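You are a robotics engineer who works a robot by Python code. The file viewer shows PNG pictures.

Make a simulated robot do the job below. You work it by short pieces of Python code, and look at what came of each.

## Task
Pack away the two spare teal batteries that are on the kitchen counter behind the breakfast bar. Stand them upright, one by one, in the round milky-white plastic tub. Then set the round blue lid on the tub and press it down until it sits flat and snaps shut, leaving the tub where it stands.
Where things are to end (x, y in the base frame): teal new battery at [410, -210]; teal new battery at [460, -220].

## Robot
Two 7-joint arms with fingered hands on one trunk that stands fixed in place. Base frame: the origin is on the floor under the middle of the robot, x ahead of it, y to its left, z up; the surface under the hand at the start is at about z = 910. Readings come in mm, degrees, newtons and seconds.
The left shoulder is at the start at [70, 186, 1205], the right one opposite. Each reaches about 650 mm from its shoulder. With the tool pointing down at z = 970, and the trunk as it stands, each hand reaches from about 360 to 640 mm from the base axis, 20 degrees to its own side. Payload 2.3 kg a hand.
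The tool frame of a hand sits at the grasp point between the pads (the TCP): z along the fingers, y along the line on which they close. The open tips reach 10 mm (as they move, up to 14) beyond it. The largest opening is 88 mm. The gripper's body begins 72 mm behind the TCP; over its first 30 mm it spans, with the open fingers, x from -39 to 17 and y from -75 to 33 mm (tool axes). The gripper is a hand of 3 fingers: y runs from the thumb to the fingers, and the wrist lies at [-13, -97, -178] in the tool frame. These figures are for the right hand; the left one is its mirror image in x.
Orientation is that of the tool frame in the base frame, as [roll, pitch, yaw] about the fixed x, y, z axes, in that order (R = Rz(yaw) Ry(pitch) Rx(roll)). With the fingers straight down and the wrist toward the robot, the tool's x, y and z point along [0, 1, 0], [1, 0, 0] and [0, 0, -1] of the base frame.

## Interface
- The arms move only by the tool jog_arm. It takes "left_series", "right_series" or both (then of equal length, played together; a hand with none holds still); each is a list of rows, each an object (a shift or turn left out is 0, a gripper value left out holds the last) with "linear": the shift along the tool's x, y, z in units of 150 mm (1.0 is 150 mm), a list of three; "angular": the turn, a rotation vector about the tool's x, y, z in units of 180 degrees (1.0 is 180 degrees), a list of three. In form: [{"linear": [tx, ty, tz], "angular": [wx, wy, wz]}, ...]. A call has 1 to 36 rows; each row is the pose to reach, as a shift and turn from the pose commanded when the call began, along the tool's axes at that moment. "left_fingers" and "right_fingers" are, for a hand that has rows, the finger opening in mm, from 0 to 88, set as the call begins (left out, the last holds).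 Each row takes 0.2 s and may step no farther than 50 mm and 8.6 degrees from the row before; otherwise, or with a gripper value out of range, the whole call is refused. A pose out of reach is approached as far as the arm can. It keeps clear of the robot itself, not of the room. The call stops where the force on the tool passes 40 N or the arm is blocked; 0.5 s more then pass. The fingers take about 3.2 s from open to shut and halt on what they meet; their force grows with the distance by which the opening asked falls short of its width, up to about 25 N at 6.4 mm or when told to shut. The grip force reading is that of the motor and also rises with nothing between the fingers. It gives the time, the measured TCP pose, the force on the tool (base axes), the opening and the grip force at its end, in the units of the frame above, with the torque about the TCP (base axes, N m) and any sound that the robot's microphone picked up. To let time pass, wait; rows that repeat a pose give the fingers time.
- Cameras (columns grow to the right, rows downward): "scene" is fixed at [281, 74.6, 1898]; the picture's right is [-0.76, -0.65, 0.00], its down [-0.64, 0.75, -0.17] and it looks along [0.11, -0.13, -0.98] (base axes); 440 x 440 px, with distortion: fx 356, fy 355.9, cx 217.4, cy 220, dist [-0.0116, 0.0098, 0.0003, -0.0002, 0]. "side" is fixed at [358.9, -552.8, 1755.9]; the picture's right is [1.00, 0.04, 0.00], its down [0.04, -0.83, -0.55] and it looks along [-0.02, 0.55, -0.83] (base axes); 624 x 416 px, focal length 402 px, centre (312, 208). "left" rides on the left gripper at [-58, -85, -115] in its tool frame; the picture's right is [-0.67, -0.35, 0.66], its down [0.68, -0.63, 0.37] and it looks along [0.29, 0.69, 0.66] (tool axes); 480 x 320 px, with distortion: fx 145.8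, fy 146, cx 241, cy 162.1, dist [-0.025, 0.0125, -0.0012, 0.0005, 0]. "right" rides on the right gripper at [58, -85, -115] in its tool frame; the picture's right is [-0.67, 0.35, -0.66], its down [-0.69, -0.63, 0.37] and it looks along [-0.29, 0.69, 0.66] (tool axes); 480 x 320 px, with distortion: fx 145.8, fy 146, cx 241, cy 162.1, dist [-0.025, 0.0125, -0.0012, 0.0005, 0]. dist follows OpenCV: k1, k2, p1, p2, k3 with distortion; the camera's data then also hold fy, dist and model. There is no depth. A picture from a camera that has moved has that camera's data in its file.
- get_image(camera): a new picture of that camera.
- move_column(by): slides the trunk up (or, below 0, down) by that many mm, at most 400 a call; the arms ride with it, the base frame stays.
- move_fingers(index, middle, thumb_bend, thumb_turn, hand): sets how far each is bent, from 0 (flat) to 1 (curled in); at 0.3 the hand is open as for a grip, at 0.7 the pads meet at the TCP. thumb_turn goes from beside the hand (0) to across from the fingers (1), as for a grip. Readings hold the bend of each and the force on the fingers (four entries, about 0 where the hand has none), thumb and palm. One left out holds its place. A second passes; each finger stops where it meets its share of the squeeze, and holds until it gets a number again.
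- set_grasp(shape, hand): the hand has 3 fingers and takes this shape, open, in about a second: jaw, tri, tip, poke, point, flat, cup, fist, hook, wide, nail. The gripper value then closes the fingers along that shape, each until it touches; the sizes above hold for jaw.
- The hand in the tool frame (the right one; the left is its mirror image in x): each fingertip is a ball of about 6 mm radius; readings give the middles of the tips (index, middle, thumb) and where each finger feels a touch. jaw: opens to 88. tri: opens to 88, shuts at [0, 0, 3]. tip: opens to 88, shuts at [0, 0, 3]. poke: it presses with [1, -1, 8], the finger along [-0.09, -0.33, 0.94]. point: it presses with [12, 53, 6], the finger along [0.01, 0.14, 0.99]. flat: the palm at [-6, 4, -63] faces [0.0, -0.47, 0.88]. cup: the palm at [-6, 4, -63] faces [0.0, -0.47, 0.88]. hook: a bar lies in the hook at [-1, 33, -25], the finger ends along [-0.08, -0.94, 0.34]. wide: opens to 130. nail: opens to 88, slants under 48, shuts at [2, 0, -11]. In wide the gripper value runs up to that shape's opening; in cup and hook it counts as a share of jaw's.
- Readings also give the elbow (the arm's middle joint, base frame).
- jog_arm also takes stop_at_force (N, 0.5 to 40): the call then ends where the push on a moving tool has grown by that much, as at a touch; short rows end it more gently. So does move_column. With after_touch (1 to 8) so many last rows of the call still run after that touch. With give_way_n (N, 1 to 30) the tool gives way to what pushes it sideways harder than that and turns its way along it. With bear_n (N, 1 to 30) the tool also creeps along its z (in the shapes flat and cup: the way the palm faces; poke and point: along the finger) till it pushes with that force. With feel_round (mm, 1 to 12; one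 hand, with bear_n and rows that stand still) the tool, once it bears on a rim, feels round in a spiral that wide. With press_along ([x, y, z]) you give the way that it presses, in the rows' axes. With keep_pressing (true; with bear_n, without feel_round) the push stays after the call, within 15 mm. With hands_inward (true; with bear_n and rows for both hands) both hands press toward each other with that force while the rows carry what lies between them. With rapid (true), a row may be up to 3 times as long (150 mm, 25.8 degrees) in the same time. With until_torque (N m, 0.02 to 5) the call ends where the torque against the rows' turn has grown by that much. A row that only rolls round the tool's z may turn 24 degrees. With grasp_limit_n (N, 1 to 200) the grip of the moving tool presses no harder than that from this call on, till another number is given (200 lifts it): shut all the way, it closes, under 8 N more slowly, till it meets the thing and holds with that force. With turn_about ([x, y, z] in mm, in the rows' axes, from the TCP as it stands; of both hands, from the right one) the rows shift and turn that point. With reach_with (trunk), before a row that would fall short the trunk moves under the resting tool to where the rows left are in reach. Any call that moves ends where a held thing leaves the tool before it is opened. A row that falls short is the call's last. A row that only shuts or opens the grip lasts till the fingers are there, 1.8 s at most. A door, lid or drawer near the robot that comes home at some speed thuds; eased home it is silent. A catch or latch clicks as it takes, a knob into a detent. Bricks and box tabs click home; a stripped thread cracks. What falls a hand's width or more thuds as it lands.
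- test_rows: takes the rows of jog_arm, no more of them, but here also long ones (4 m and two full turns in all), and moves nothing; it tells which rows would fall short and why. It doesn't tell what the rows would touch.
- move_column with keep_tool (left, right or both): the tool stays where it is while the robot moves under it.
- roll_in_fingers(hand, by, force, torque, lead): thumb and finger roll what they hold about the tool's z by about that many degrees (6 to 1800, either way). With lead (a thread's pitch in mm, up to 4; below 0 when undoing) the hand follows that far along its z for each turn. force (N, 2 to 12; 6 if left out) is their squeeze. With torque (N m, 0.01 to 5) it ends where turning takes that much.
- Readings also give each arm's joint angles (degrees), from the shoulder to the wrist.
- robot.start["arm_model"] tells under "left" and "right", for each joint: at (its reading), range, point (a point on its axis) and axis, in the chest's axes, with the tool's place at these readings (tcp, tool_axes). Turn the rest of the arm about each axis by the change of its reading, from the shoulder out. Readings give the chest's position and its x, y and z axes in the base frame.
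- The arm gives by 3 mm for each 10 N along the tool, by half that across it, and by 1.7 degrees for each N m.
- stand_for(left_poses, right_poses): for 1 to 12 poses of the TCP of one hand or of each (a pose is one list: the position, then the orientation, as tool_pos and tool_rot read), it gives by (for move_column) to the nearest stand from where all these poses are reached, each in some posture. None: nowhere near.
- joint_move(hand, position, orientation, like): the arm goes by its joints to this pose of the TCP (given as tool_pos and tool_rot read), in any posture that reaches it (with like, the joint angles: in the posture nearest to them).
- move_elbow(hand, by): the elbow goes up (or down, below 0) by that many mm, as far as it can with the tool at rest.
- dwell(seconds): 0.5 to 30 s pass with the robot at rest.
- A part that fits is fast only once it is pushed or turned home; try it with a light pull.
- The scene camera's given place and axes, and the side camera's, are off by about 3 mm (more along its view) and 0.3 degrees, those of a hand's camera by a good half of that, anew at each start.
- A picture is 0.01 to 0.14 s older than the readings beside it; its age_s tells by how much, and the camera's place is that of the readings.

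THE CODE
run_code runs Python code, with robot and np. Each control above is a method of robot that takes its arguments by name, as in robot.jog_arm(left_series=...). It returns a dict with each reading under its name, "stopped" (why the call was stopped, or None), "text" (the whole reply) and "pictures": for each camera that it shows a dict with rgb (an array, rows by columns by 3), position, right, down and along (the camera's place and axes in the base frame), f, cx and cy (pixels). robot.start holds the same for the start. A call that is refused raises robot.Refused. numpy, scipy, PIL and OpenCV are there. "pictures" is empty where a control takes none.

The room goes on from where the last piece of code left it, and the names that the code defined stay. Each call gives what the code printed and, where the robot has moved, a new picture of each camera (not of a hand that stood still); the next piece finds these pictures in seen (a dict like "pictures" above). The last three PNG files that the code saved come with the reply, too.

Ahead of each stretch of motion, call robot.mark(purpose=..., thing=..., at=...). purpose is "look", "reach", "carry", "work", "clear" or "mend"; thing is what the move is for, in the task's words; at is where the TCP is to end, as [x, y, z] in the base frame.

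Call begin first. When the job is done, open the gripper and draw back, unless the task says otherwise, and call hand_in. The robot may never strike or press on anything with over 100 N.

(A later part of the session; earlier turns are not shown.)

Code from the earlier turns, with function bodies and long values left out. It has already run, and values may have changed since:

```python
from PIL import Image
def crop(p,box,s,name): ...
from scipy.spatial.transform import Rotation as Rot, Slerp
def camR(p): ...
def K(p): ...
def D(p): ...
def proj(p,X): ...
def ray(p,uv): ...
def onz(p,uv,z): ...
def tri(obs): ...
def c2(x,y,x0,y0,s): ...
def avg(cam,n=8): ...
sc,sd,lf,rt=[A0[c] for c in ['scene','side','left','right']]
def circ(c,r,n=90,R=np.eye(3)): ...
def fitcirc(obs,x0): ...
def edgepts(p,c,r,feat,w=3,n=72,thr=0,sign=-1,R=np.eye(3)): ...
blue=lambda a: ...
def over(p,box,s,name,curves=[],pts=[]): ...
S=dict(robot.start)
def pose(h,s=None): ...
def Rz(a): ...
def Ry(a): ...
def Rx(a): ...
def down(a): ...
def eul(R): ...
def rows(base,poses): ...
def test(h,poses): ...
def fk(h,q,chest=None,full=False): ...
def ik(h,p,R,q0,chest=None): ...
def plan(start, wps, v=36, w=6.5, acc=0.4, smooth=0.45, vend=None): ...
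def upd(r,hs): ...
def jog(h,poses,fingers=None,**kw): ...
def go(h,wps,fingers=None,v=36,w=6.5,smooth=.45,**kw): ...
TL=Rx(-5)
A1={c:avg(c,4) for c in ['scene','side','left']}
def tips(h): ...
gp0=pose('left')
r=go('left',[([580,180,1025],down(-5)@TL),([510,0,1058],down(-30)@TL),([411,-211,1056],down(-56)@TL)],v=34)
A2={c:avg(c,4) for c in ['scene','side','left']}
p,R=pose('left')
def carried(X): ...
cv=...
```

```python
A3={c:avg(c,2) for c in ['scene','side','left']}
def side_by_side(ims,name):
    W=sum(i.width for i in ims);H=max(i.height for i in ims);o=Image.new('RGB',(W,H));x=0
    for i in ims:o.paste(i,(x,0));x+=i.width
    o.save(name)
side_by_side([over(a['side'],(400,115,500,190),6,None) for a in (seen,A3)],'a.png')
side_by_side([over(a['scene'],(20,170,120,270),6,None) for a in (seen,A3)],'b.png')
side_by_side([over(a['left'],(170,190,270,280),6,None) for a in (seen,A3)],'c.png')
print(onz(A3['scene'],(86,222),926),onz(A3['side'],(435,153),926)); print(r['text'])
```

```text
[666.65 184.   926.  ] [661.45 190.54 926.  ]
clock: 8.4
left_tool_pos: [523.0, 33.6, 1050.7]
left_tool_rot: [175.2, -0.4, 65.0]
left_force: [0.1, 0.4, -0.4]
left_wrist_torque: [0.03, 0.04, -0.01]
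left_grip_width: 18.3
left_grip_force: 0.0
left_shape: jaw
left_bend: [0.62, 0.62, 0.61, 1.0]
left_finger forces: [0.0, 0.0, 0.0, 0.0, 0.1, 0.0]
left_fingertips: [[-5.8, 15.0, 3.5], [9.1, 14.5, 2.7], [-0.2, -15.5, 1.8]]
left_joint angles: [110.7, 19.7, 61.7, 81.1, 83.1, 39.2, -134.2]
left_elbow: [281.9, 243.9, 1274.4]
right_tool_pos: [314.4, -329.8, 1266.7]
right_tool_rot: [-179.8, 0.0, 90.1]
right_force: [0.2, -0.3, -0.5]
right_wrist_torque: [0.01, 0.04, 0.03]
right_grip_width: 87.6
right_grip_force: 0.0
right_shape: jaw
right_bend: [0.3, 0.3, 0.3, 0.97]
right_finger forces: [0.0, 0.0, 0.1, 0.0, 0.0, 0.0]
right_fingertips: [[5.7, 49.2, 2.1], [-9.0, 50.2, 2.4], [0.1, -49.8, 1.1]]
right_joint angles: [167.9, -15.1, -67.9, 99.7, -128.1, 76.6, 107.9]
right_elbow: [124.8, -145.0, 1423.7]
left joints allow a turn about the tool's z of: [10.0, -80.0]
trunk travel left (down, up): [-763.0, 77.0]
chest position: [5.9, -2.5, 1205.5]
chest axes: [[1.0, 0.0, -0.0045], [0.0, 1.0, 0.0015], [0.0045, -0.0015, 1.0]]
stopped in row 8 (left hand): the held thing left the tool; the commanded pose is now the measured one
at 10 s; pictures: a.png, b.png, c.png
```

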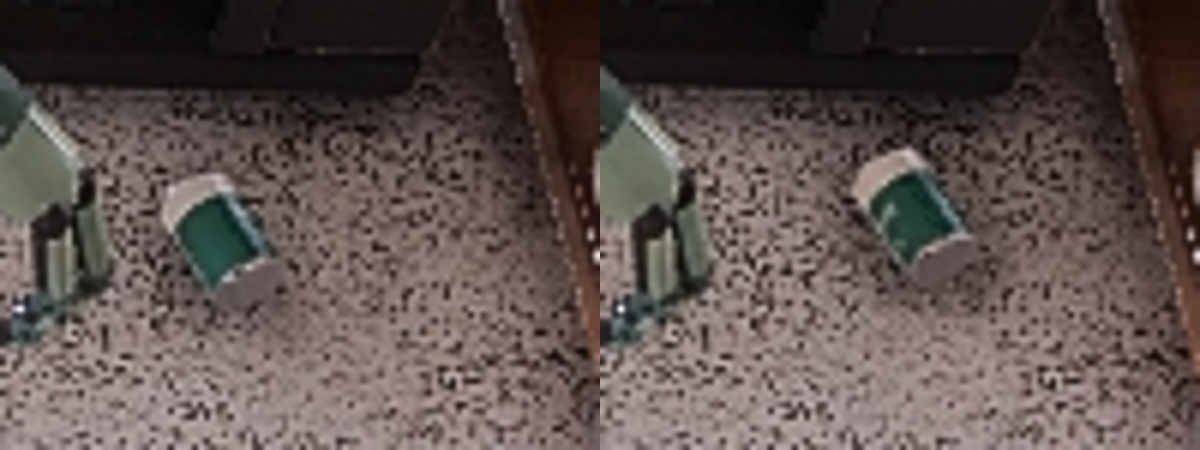

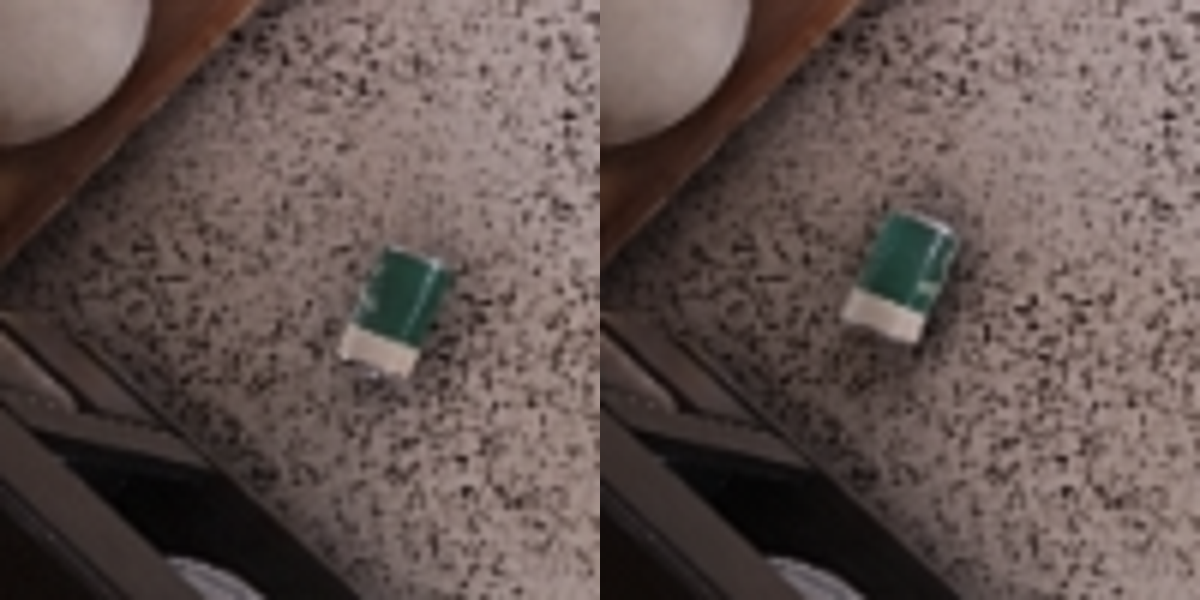

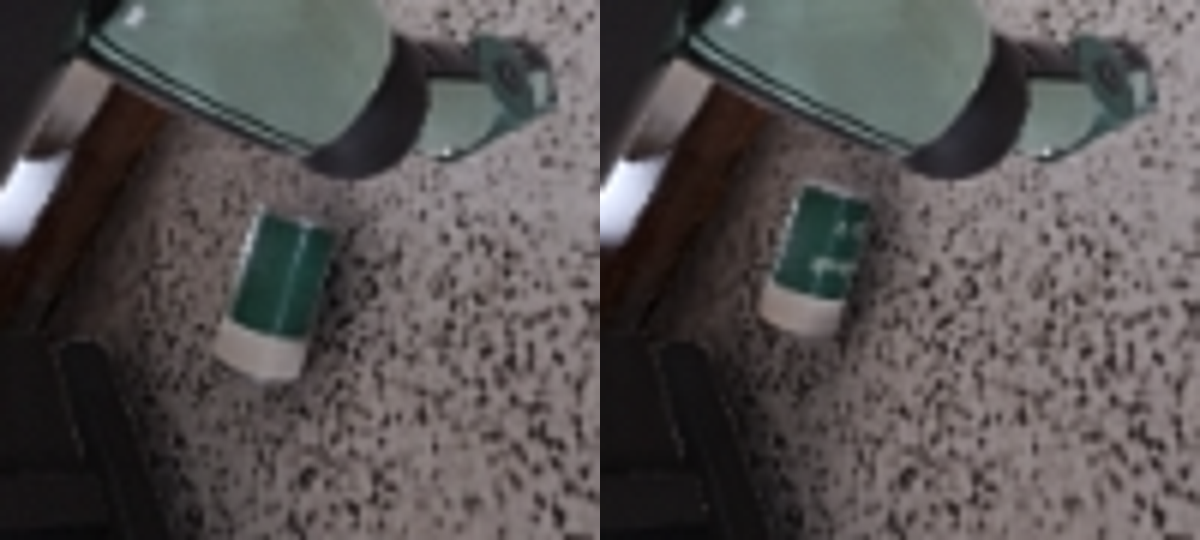

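```python
A4={c:robot.get_image(camera=c)['pictures'][c] for c in ['scene','side']}
side_by_side([over(a['side'],(400,115,500,190),6,None) for a in (A3,A4)],'a.png')
side_by_side([over(a['scene'],(20,170,120,270),6,None) for a in (A3,A4)],'b.png')
```

```text
at 10 s; pictures: a.png, b.png
```

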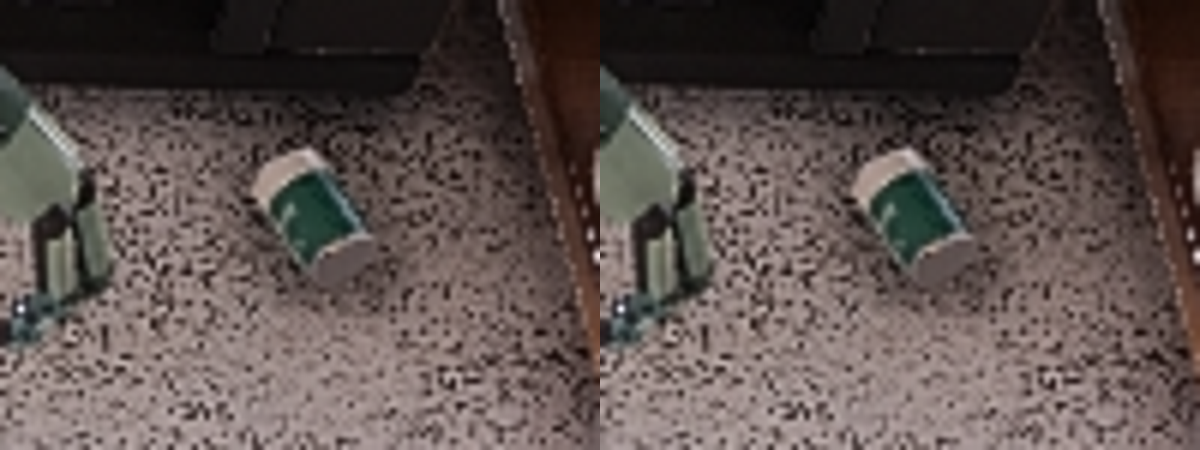

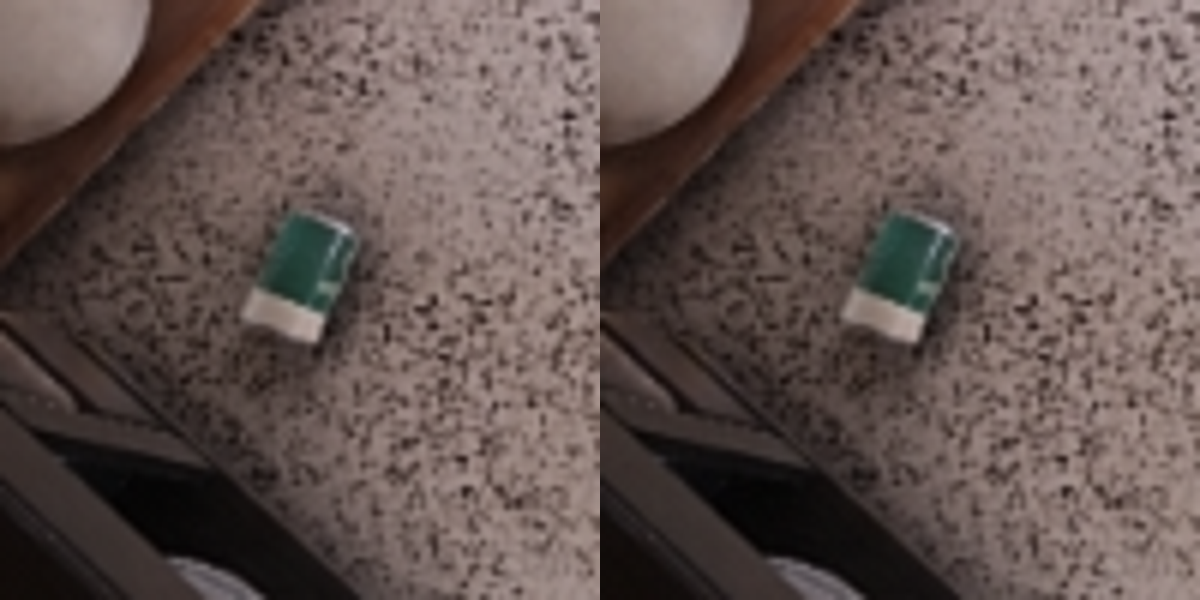

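```python
A4={c:avg(c,6) for c in ['scene','side','left']}
sc4,sd4,lf4=A4['scene'],A4['side'],A4['left']
print('neg end',tri([(sc4,c2(325,222,20,170,6)),(sd4,c2(343,262,400,115,6))]))
print('centre',onz(sc4,c2(301,277,20,170,6),926.5),onz(sd4,c2(313,218,400,115,6),926.5),onz(lf4,c2(216,262,170,190,6),926.5))
print('ends scene',onz(sc4,c2(325,222,20,170,6),926.5),onz(sc4,c2(279,332,20,170,6),926.5))
print('ends side',onz(sd4,c2(343,262,400,115,6),926.5),onz(sd4,c2(283,174,400,115,6),926.5))
print('coffee',onz(sd4,(384,128),910),onz(sd4,(467,130),910),'wall',onz(sd4,(500,190),910),onz(sd4,(550,400),910))
def cyl(c,ax,r=16.5,L=60,n=40):
    ax=np.array(ax,float)/np.linalg.norm(ax); R=Rot.align_vectors([ax],[[0,0,1]])[0].as_matrix()
    return [circ(np.array(c)+s*ax*L/2,r,n,R) for s in (-1,1)]
cv=cyl([710,205,926.5],[-.31,.95,0])
side_by_side([over(sd4,(430,130,475,175),10,None,cv),over(sc4,(48,193,93,238),10,None,cv),over(lf4,(184,212,229,257),10,None,cv)],'a.png')
crop(sd4,(360,0,624,260),4,'b.png')
for tx in (-40,-50,-55,-60,-65,-70):
    for x in (670,690,700,710):
        print(tx,x,robot.stand_for(left_poses=[[x,205,930]+list(eul(down(0)@Rx(tx)))])['text'],end=' | ')
    print()
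pts=fk('left',S['left_joint angles'],full=True)[2]
print(np.linalg.norm(pts[3]-pts[1]),np.linalg.norm(pts[5]-pts[3]))
for e in (2,10,20,25,30,40):
    pts=fk('left',[90,0,0,e,0,0,0],full=True)[2]; print(e,np.linalg.norm(pts[5]-pts[1]))
```

```text
neg end (array([719.98, 174.46, 927.42]), [array([0.82, 0.64]), array([ 1.06, -0.27])])
centre [713.6  200.62 926.5 ] [707.76 199.98 926.5 ] [709.17 199.55 926.5 ]
ends scene [723.44 174.74 926.5 ] [703.14 225.67 926.5 ]
ends side [717.37 174.18 926.5 ] [697.89 226.47 926.5 ]
coffee [531.01 294.85 910.  ] [770.89 297.47 910.  ] wall [820.47  84.53 910.  ] [ 809.81 -414.38  910.  ]
-40 670 by: -200.0 | -40 690 by: None | -40 700 by: None | -40 710 by: None | 
-50 670 by: -200.0 | -50 690 by: None | -50 700 by: None | -50 710 by: None | 
-55 670 by: -200.0 | -55 690 by: None | -55 700 by: None | -55 710 by: None | 
-60 670 by: -300.0 | -60 690 by: -300.0 | -60 700 by: None | -60 710 by: None | 
-65 670 by: -300.0 | -65 690 by: -300.0 | -65 700 by: None | -65 710 by: None | 
-70 670 by: -300.0 | -70 690 by: -300.0 | -70 700 by: None | -70 710 by: None | 
230.02224027400132 212.3731703539633
2 440.7302916083652
10 442.3293308729255
20 441.3026051371344
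25 439.53031047922246
30 436.92271315260325
40 429.2231526991515
at 10 s; pictures: scene, side, a.png, b.png
```

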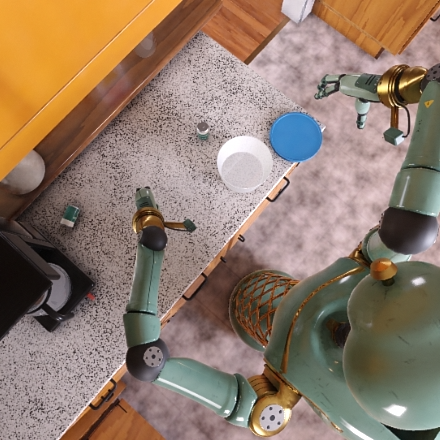

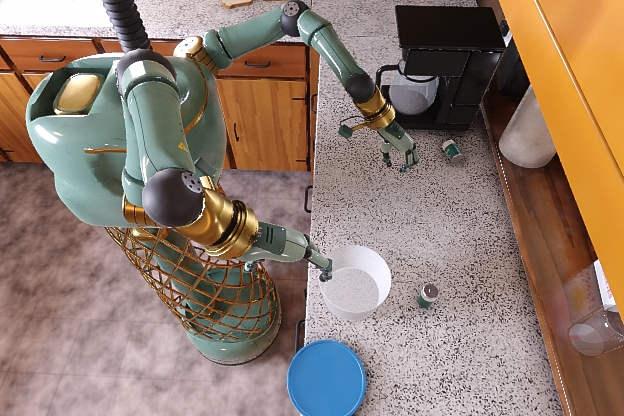

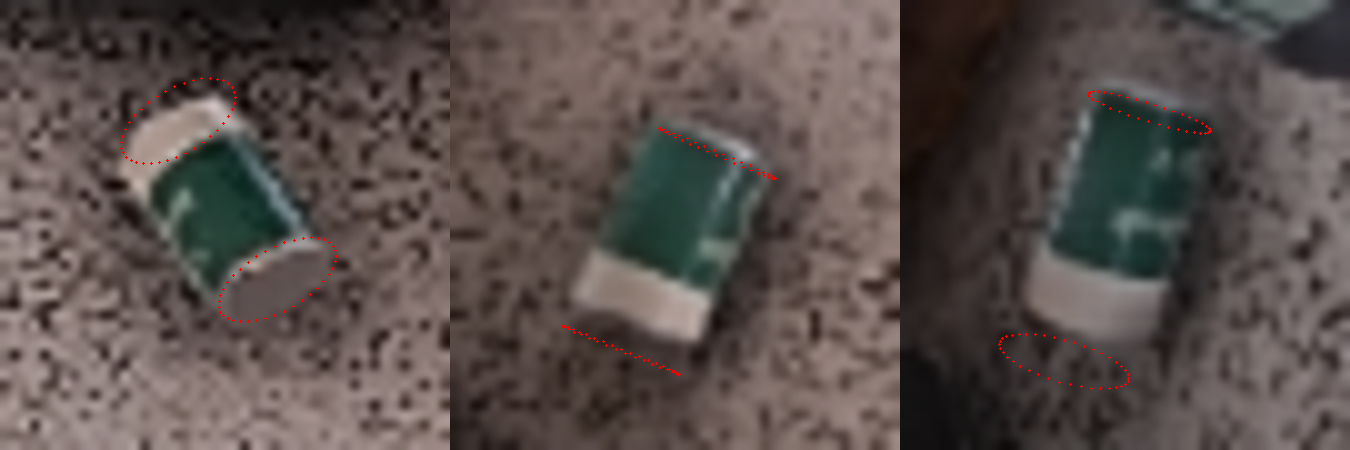

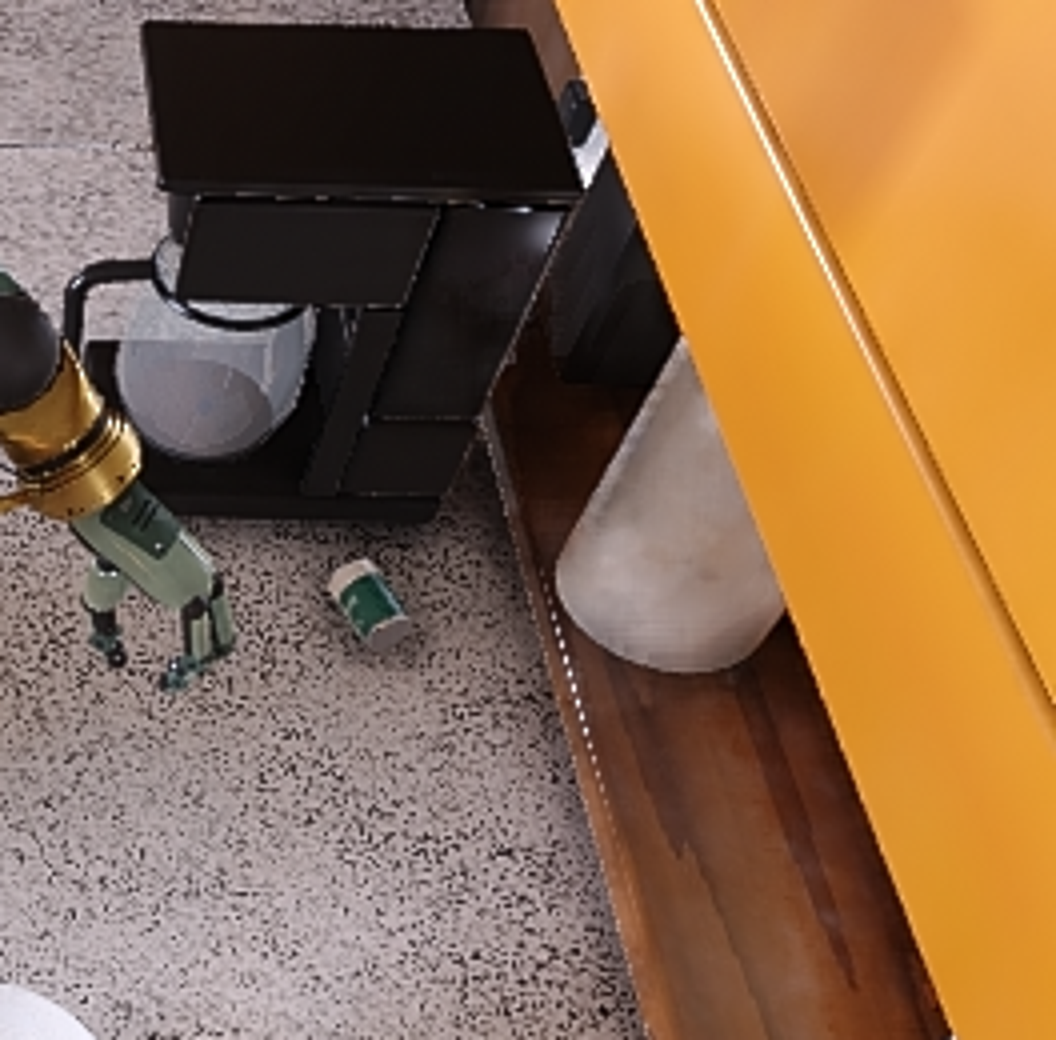

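```python
print(tri([(sc,c2(160,220,180,95,7)),(sd,c2(966,365,270,230,6)),(A2['left'],c2(651,27,160,60,4))]))
for a in (90,100,110):
    print(a,test('right',[([591,-226,1030],down(10)),([591,-226,950],down(10)),([591,-226,1050],down(10)),([520,-220,1050],down(a/2)),([458,-219,1050],down(a)),([458,-219,951],down(a))]))
robot.mark(purpose='reach',thing='teal battery (right one)',at=[591,-226,951])
r=go('right',[([586,-228,1050],down(10)),([591,-226,1000],down(10))],fingers=58)
A5={c:avg(c,4) for c in ['scene','side','left','right']}
cv=[circ([590.8,-225.7,z],16.5,40) for z in (910,969.5)]+[tips('right')]
over(A5['right'],(150,145,270,250),9,'a.png',cv)
over(A5['left'],(260,0,380,110),9,'b.png',cv)
over(A5['side'],(360,220,480,330),9,'c.png',cv)
```

```text
(array([ 591.13, -225.58,  968.11]), [array([0.23, 0.59]), array([0.55, 0.22]), array([-0.24, -0.29])])
90 every row is in reach
right fingertips at the last pose, as now bent (base frame): [[453.0, -167.0, 950.0], [467.0, -166.0, 949.0], [458.0, -266.0, 951.0]]
100 every row is in reach
right fingertips at the last pose, as now bent (base frame): [[445.0, -169.0, 950.0], [458.0, -165.0, 949.0], [467.0, -265.0, 951.0]]
110 right hand would fall short: row 5, 6 (row 5: the arm is stretched; short by 16.0 mm and 16.0 degrees; no clear posture reaches the last pose from here; it does with the tool turned by [-6.0, -14.0, 0.0] degrees about the base axes; with reach_with the robot looks for a place from which the rows are in reach)
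right fingertips at the last pose, as now bent (base frame): [[437.0, -172.0, 950.0], [449.0, -166.0, 949.0], [475.0, -263.0, 951.0]]
14 rows
t 13.4 stopped: None chest [9.2, -0.1, 1205.6] {"right joints allow a turn about the tool's z of": [20.0, -10.0]}
  right {'tool_pos': [596.9, -225.2, 999.5], 'tool_rot': [179.9, -0.1, 99.9], 'force': [-0.5, -0.5, -0.2], 'wrist_torque': [0.0, 0.01, 0.01], 'grip_width': 60.0, 'grip_force': 0.0, 'finger forces': [0.1, 0.0, 0.0, 0.0, 0.1, 0.0], 'fingertips': [[5.1, 35.1, 4.4], [-9.6, 33.8, 3.1], [-0.6, -36.0, 2.7]], 'bend': [0.44, 0.44, 0.42, 0.99], 'joint angles': [99.6, -3.7, -45.4, 37.9, -103.4, 44.4, 130.8]}
at 13 s; pictures: scene, right, side, a.png, b.png, c.png
```

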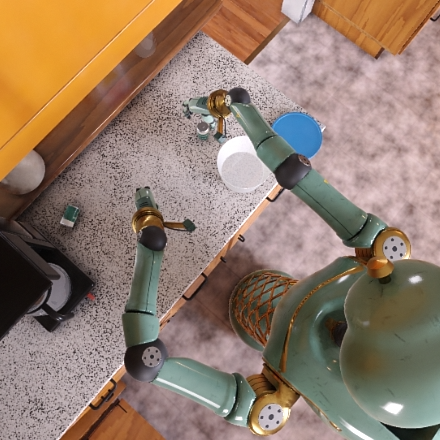

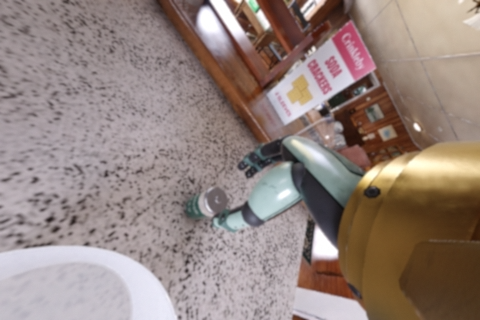

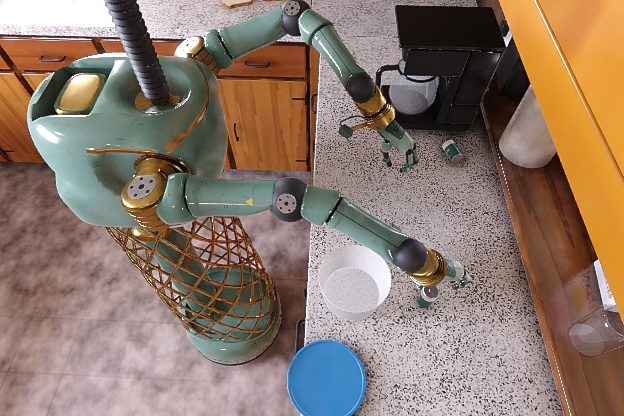

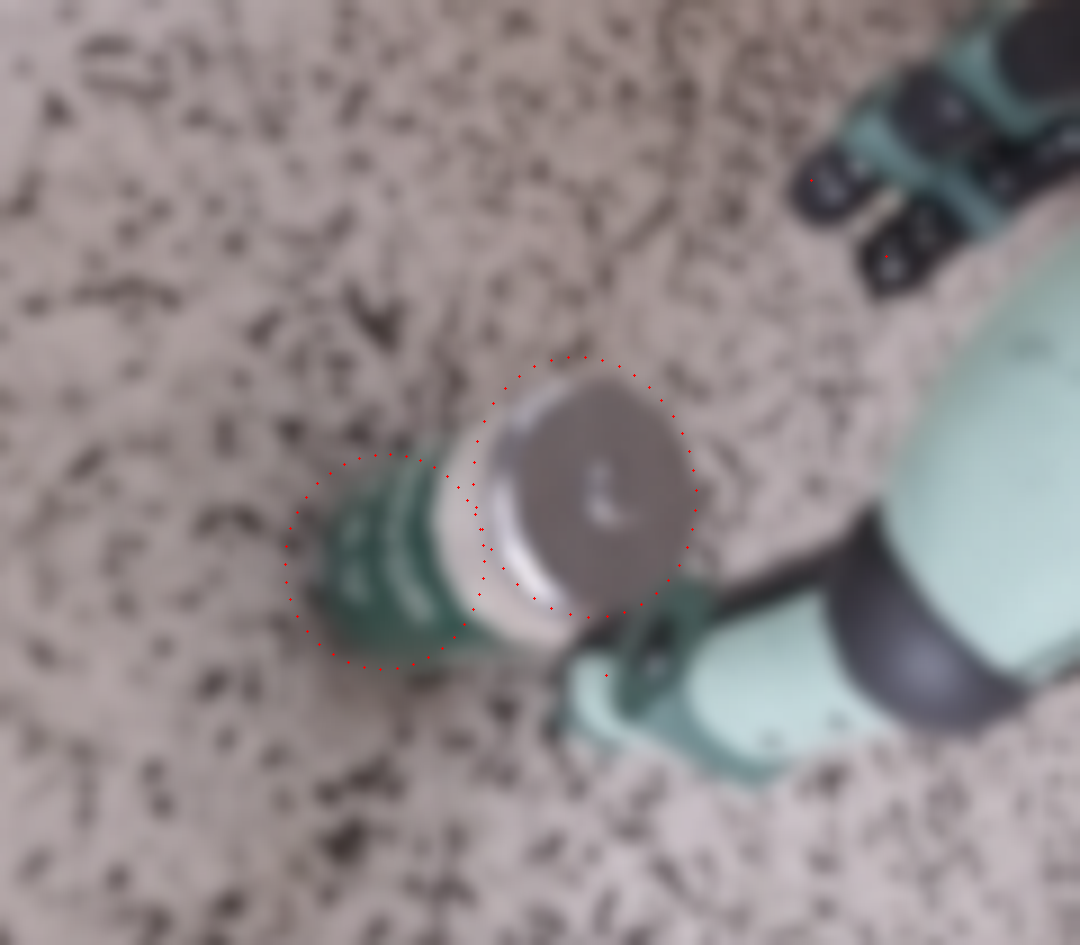

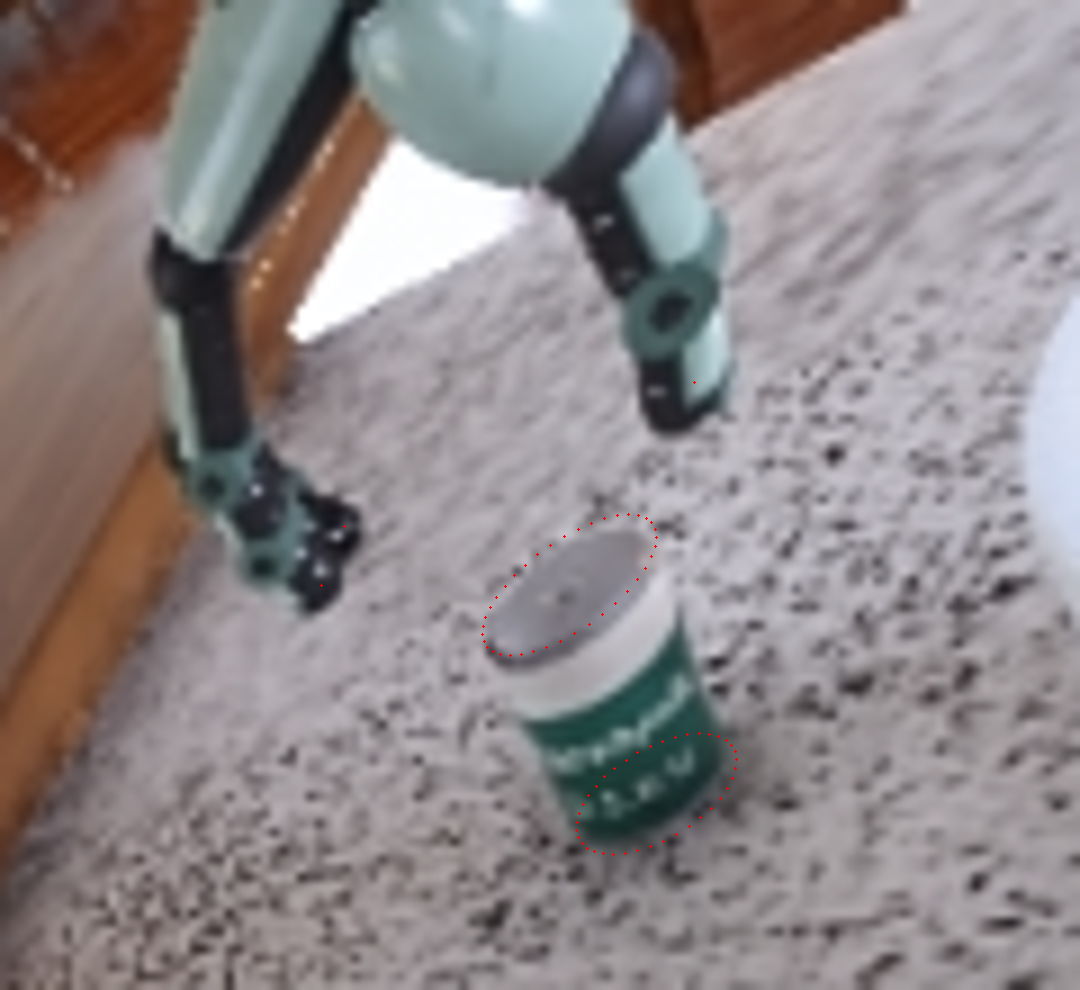

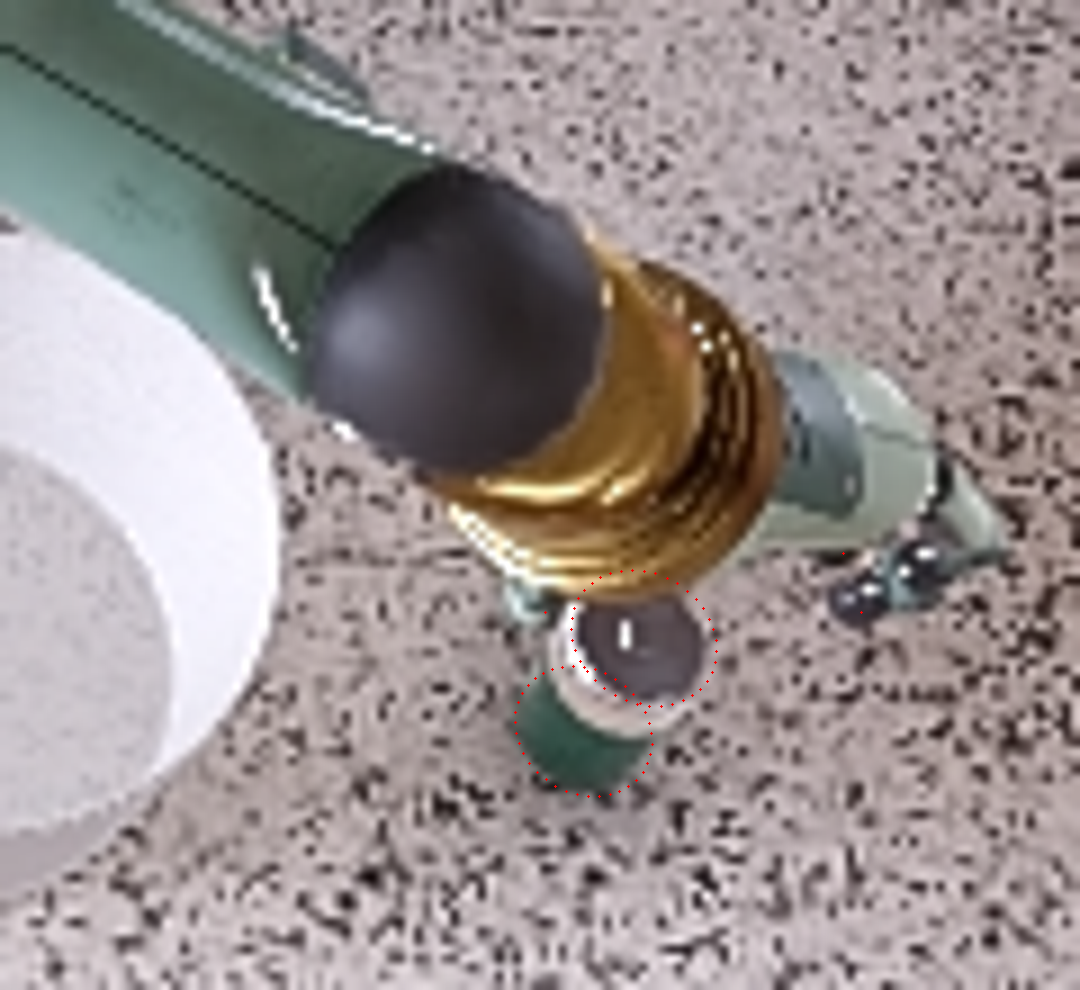

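```python
r=go('right',[([591,-226.3,951],down(10))],v=25)
r=jog('right',[pose('right')],fingers=0,grasp_limit_n=10)
def snap(): return {c:avg(c,3) for c in ['left','right']}
B0=snap()
side_by_side([over(B0['right'],(180,140,280,240),7,None),over(B0['left'],(275,10,375,110),7,None)],'a.png')
```

```text
5 rows
t 15.0 stopped: None chest [9.2, -0.2, 1205.6] {"right joints allow a turn about the tool's z of": [20.0, 0.0]}
  right {'tool_pos': [590.5, -225.4, 951.6], 'tool_rot': [179.9, -0.1, 99.9], 'force': [0.0, -0.3, -0.2], 'wrist_torque': [0.0, -0.02, 0.02], 'grip_width': 60.0, 'grip_force': 0.1, 'finger forces': [0.0, 0.0, 0.1, 0.0, 0.0, 0.0], 'fingertips': [[5.1, 35.1, 4.4], [-9.6, 33.8, 3.1], [-0.6, -36.0, 2.7]], 'bend': [0.44, 0.44, 0.42, 0.99], 'joint angles': [93.4, -2.9, -42.7, 37.3, -99.7, 38.8, 125.7]}
t 17.2 stopped: None chest [9.4, -0.1, 1205.6] {'left_mean force': [-0.13, 0.06, 0.2], 'right_mean force': [0.17, 0.19, -0.12], 'right_touch': [[3.4, 12.8, 2.7], [-6.6, 13.4, 3.3], [-0.5, -19.2, 1.9]], "right joints allow a turn about the tool's z of": [20.0, 0.0]}
  right {'tool_pos': [590.8, -225.3, 951.6], 'tool_rot': [179.9, -0.1, 99.9], 'force': [1.0, -0.5, 0.4], 'wrist_torque': [0.01, -0.01, 0.0], 'grip_width': 24.5, 'grip_force': 6.6, 'finger forces': [4.6, 2.5, 0.0, 0.0, 7.2, 0.0], 'fingertips': [[4.6, 16.3, 3.0], [-10.0, 16.4, 2.8], [0.5, -23.7, 2.2]], 'bend': [0.61, 0.61, 0.55, 1.0], 'joint angles': [93.4, -2.9, -42.7, 37.3, -99.7, 38.8, 125.6]}
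at 17 s; pictures: scene, right, side, a.png
```

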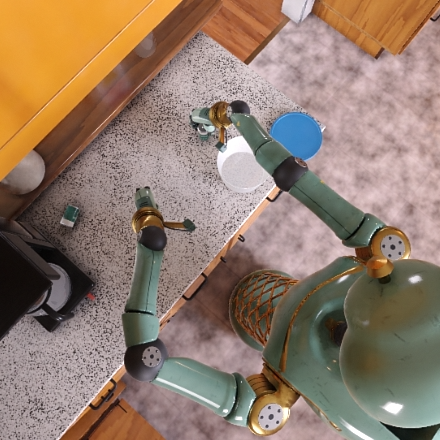

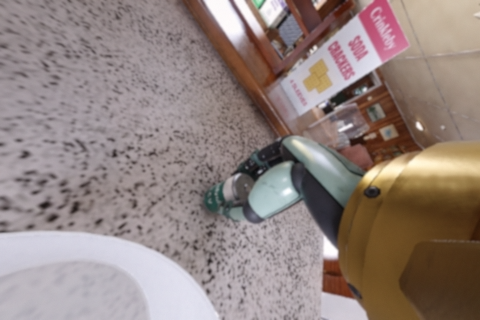

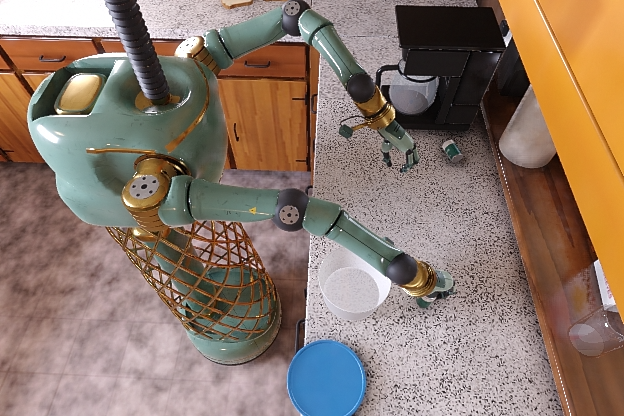

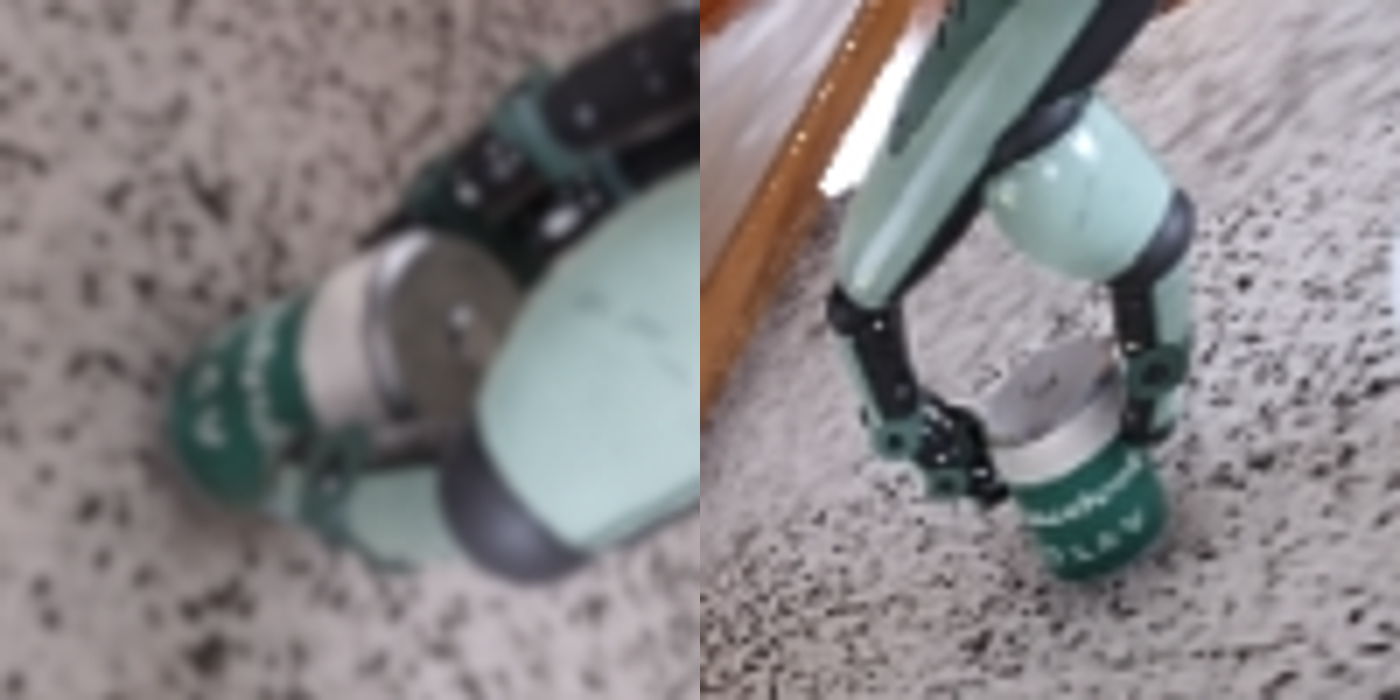

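```python
robot.mark(purpose='carry',thing='teal battery (right one)',at=[458,-219,953])
gpR=pose('right'); p,R=gpR
r=jog('right',[(p+[0,0,z],R) for z in (1,3,6,8,8,8)])
B1=snap()
r=upd(robot.dwell(seconds=1.0),['right'])
B2=snap()
side_by_side([over(b['right'],(190,150,270,230),6,None) for b in (B0,B1,B2)],'a.png')
side_by_side([over(b['left'],(285,20,365,100),6,None) for b in (B0,B1,B2)],'b.png')
```

```text
t 18.9 stopped: None chest [9.7, -0.4, 1205.6] {'left_mean force': [-0.09, 0.03, 0.08], 'right_mean force': [-0.25, -0.02, -1.35], 'right_touch': [[3.6, 12.6, 3.3], [-7.1, 13.0, 3.1], [-0.4, -19.3, 3.5]], "right joints allow a turn about the tool's z of": [30.0, -10.0]}
  right {'tool_pos': [590.1, -224.8, 960.0], 'tool_rot': [179.9, -0.1, 99.9], 'force': [0.4, -0.2, -0.7], 'wrist_torque': [0.0, -0.01, -0.01], 'grip_width': 24.4, 'grip_force': 10.2, 'finger forces': [6.7, 4.3, 0.1, 0.0, 10.0, 0.0], 'fingertips': [[5.6, 14.4, 3.1], [-9.2, 15.9, 2.5], [-0.5, -23.2, 2.5]], 'bend': [0.61, 0.61, 0.55, 1.0], 'joint angles': [95.8, -4.0, -42.2, 40.8, -99.1, 39.1, 123.9]}
t 19.9 stopped: None chest [9.7, -0.3, 1205.6] {'left_mean force': [-0.08, 0.16, -0.31], 'right_mean force': [0.09, -0.16, -1.26], 'right_touch': [[2.8, 12.1, 3.4], [-7.4, 13.4, 3.7], [0.1, -18.7, 3.5]]}
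  right {'tool_pos': [590.1, -224.8, 960.1], 'tool_rot': [179.9, -0.1, 99.9], 'force': [1.2, 0.5, -0.4], 'wrist_torque': [-0.04, -0.02, 0.0], 'grip_width': 24.4, 'grip_force': 9.9, 'finger forces': [6.7, 4.2, 0.0, 0.0, 10.0, 0.0], 'fingertips': [[5.6, 14.4, 3.1], [-9.2, 15.9, 2.5], [-0.5, -23.2, 2.5]], 'bend': [0.61, 0.61, 0.55, 1.0], 'joint angles': [95.8, -4.0, -42.2, 40.8, -99.1, 39.1, 123.9]}
at 20 s; pictures: scene, right, side, a.png, b.png
```

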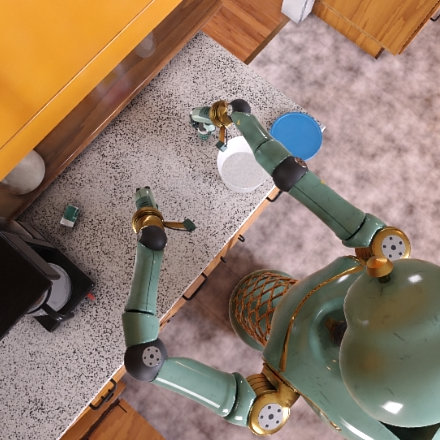

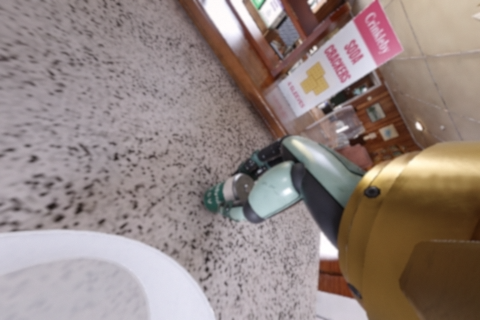

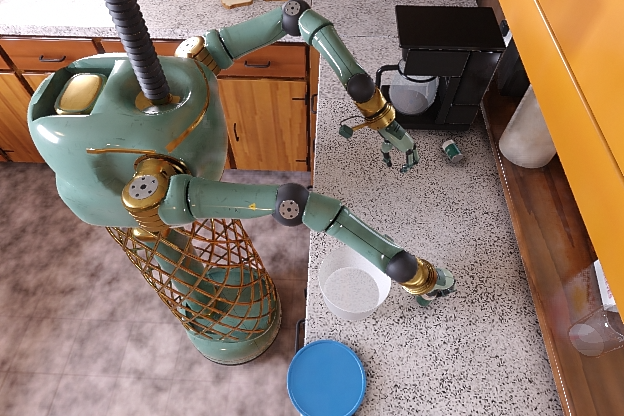

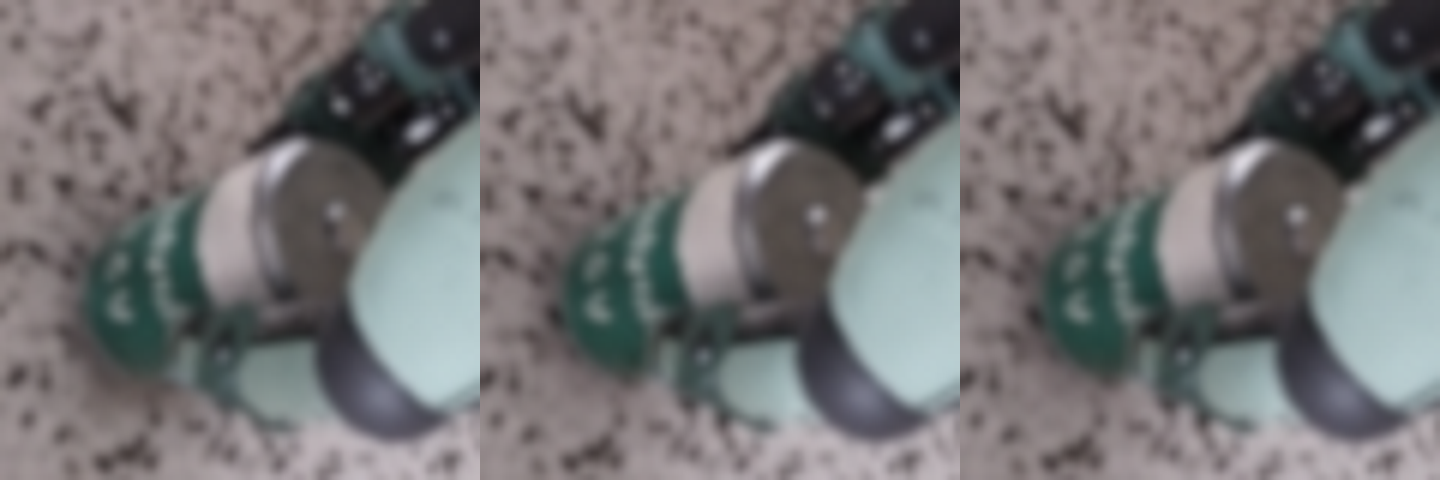

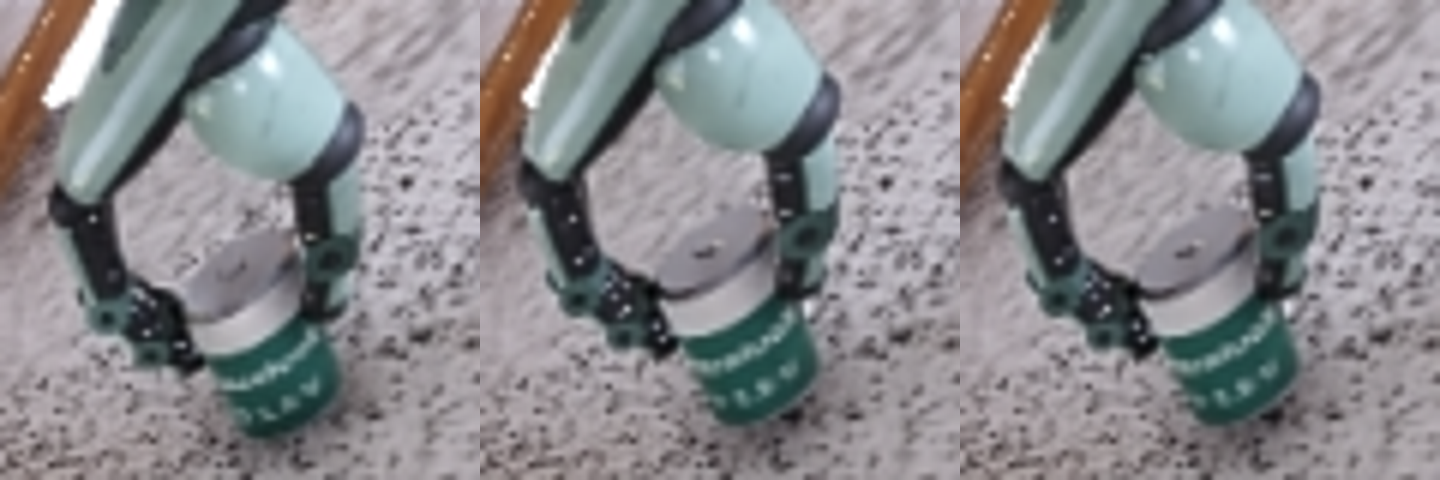

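```python
r=go('right',[([586,-225,1040],down(16)),([530,-220,1053],down(50)),([457,-217,1052],down(97))],v=20,w=6.5,smooth=.6)
A6={c:avg(c,4) for c in ['scene','side','left','right']}
p,R=pose('right')
def carried(X): return (X-gpR[0])@gpR[1]@R.T+p
rim=circ([432.3,-214.4,995],74)
cv=[carried(circ([587.6,-225.9,z],16,40)) for z in (910,968)]+[tips('right'),rim]
over(A6['left'],(300,0,480,130),6,'a.png',cv)
over(A6['scene'],(200,100,310,205),9,'b.png',cv)
over(A6['side'],(300,210,420,330),8,'c.png',cv)
```

```text
19 rows
t 24.2 stopped: None chest [7.6, -2.1, 1205.4] {'right_touch': [[4.5, 12.0, 4.7], [-7.2, 12.7, 3.1], [0.2, -19.3, 3.1]], "right joints allow a turn about the tool's z of": [80.0, -10.0]}
  right {'tool_pos': [454.6, -218.3, 1053.5], 'tool_rot': [179.9, -0.2, -172.9], 'force': [0.3, -0.2, -1.5], 'wrist_torque': [0.01, 0.01, 0.03], 'grip_width': 23.2, 'grip_force': 10.0, 'finger forces': [5.6, 3.9, 0.0, 0.0, 9.6, 0.0], 'fingertips': [[6.0, 15.2, 4.2], [-9.2, 15.9, 2.5], [-0.5, -23.2, 2.5]], 'bend': [0.61, 0.61, 0.55, 1.0], 'joint angles': [113.2, 5.1, -34.5, 46.8, -120.0, 96.0, 50.1]}
at 24 s; pictures: scene, right, side, a.png, b.png, c.png
```

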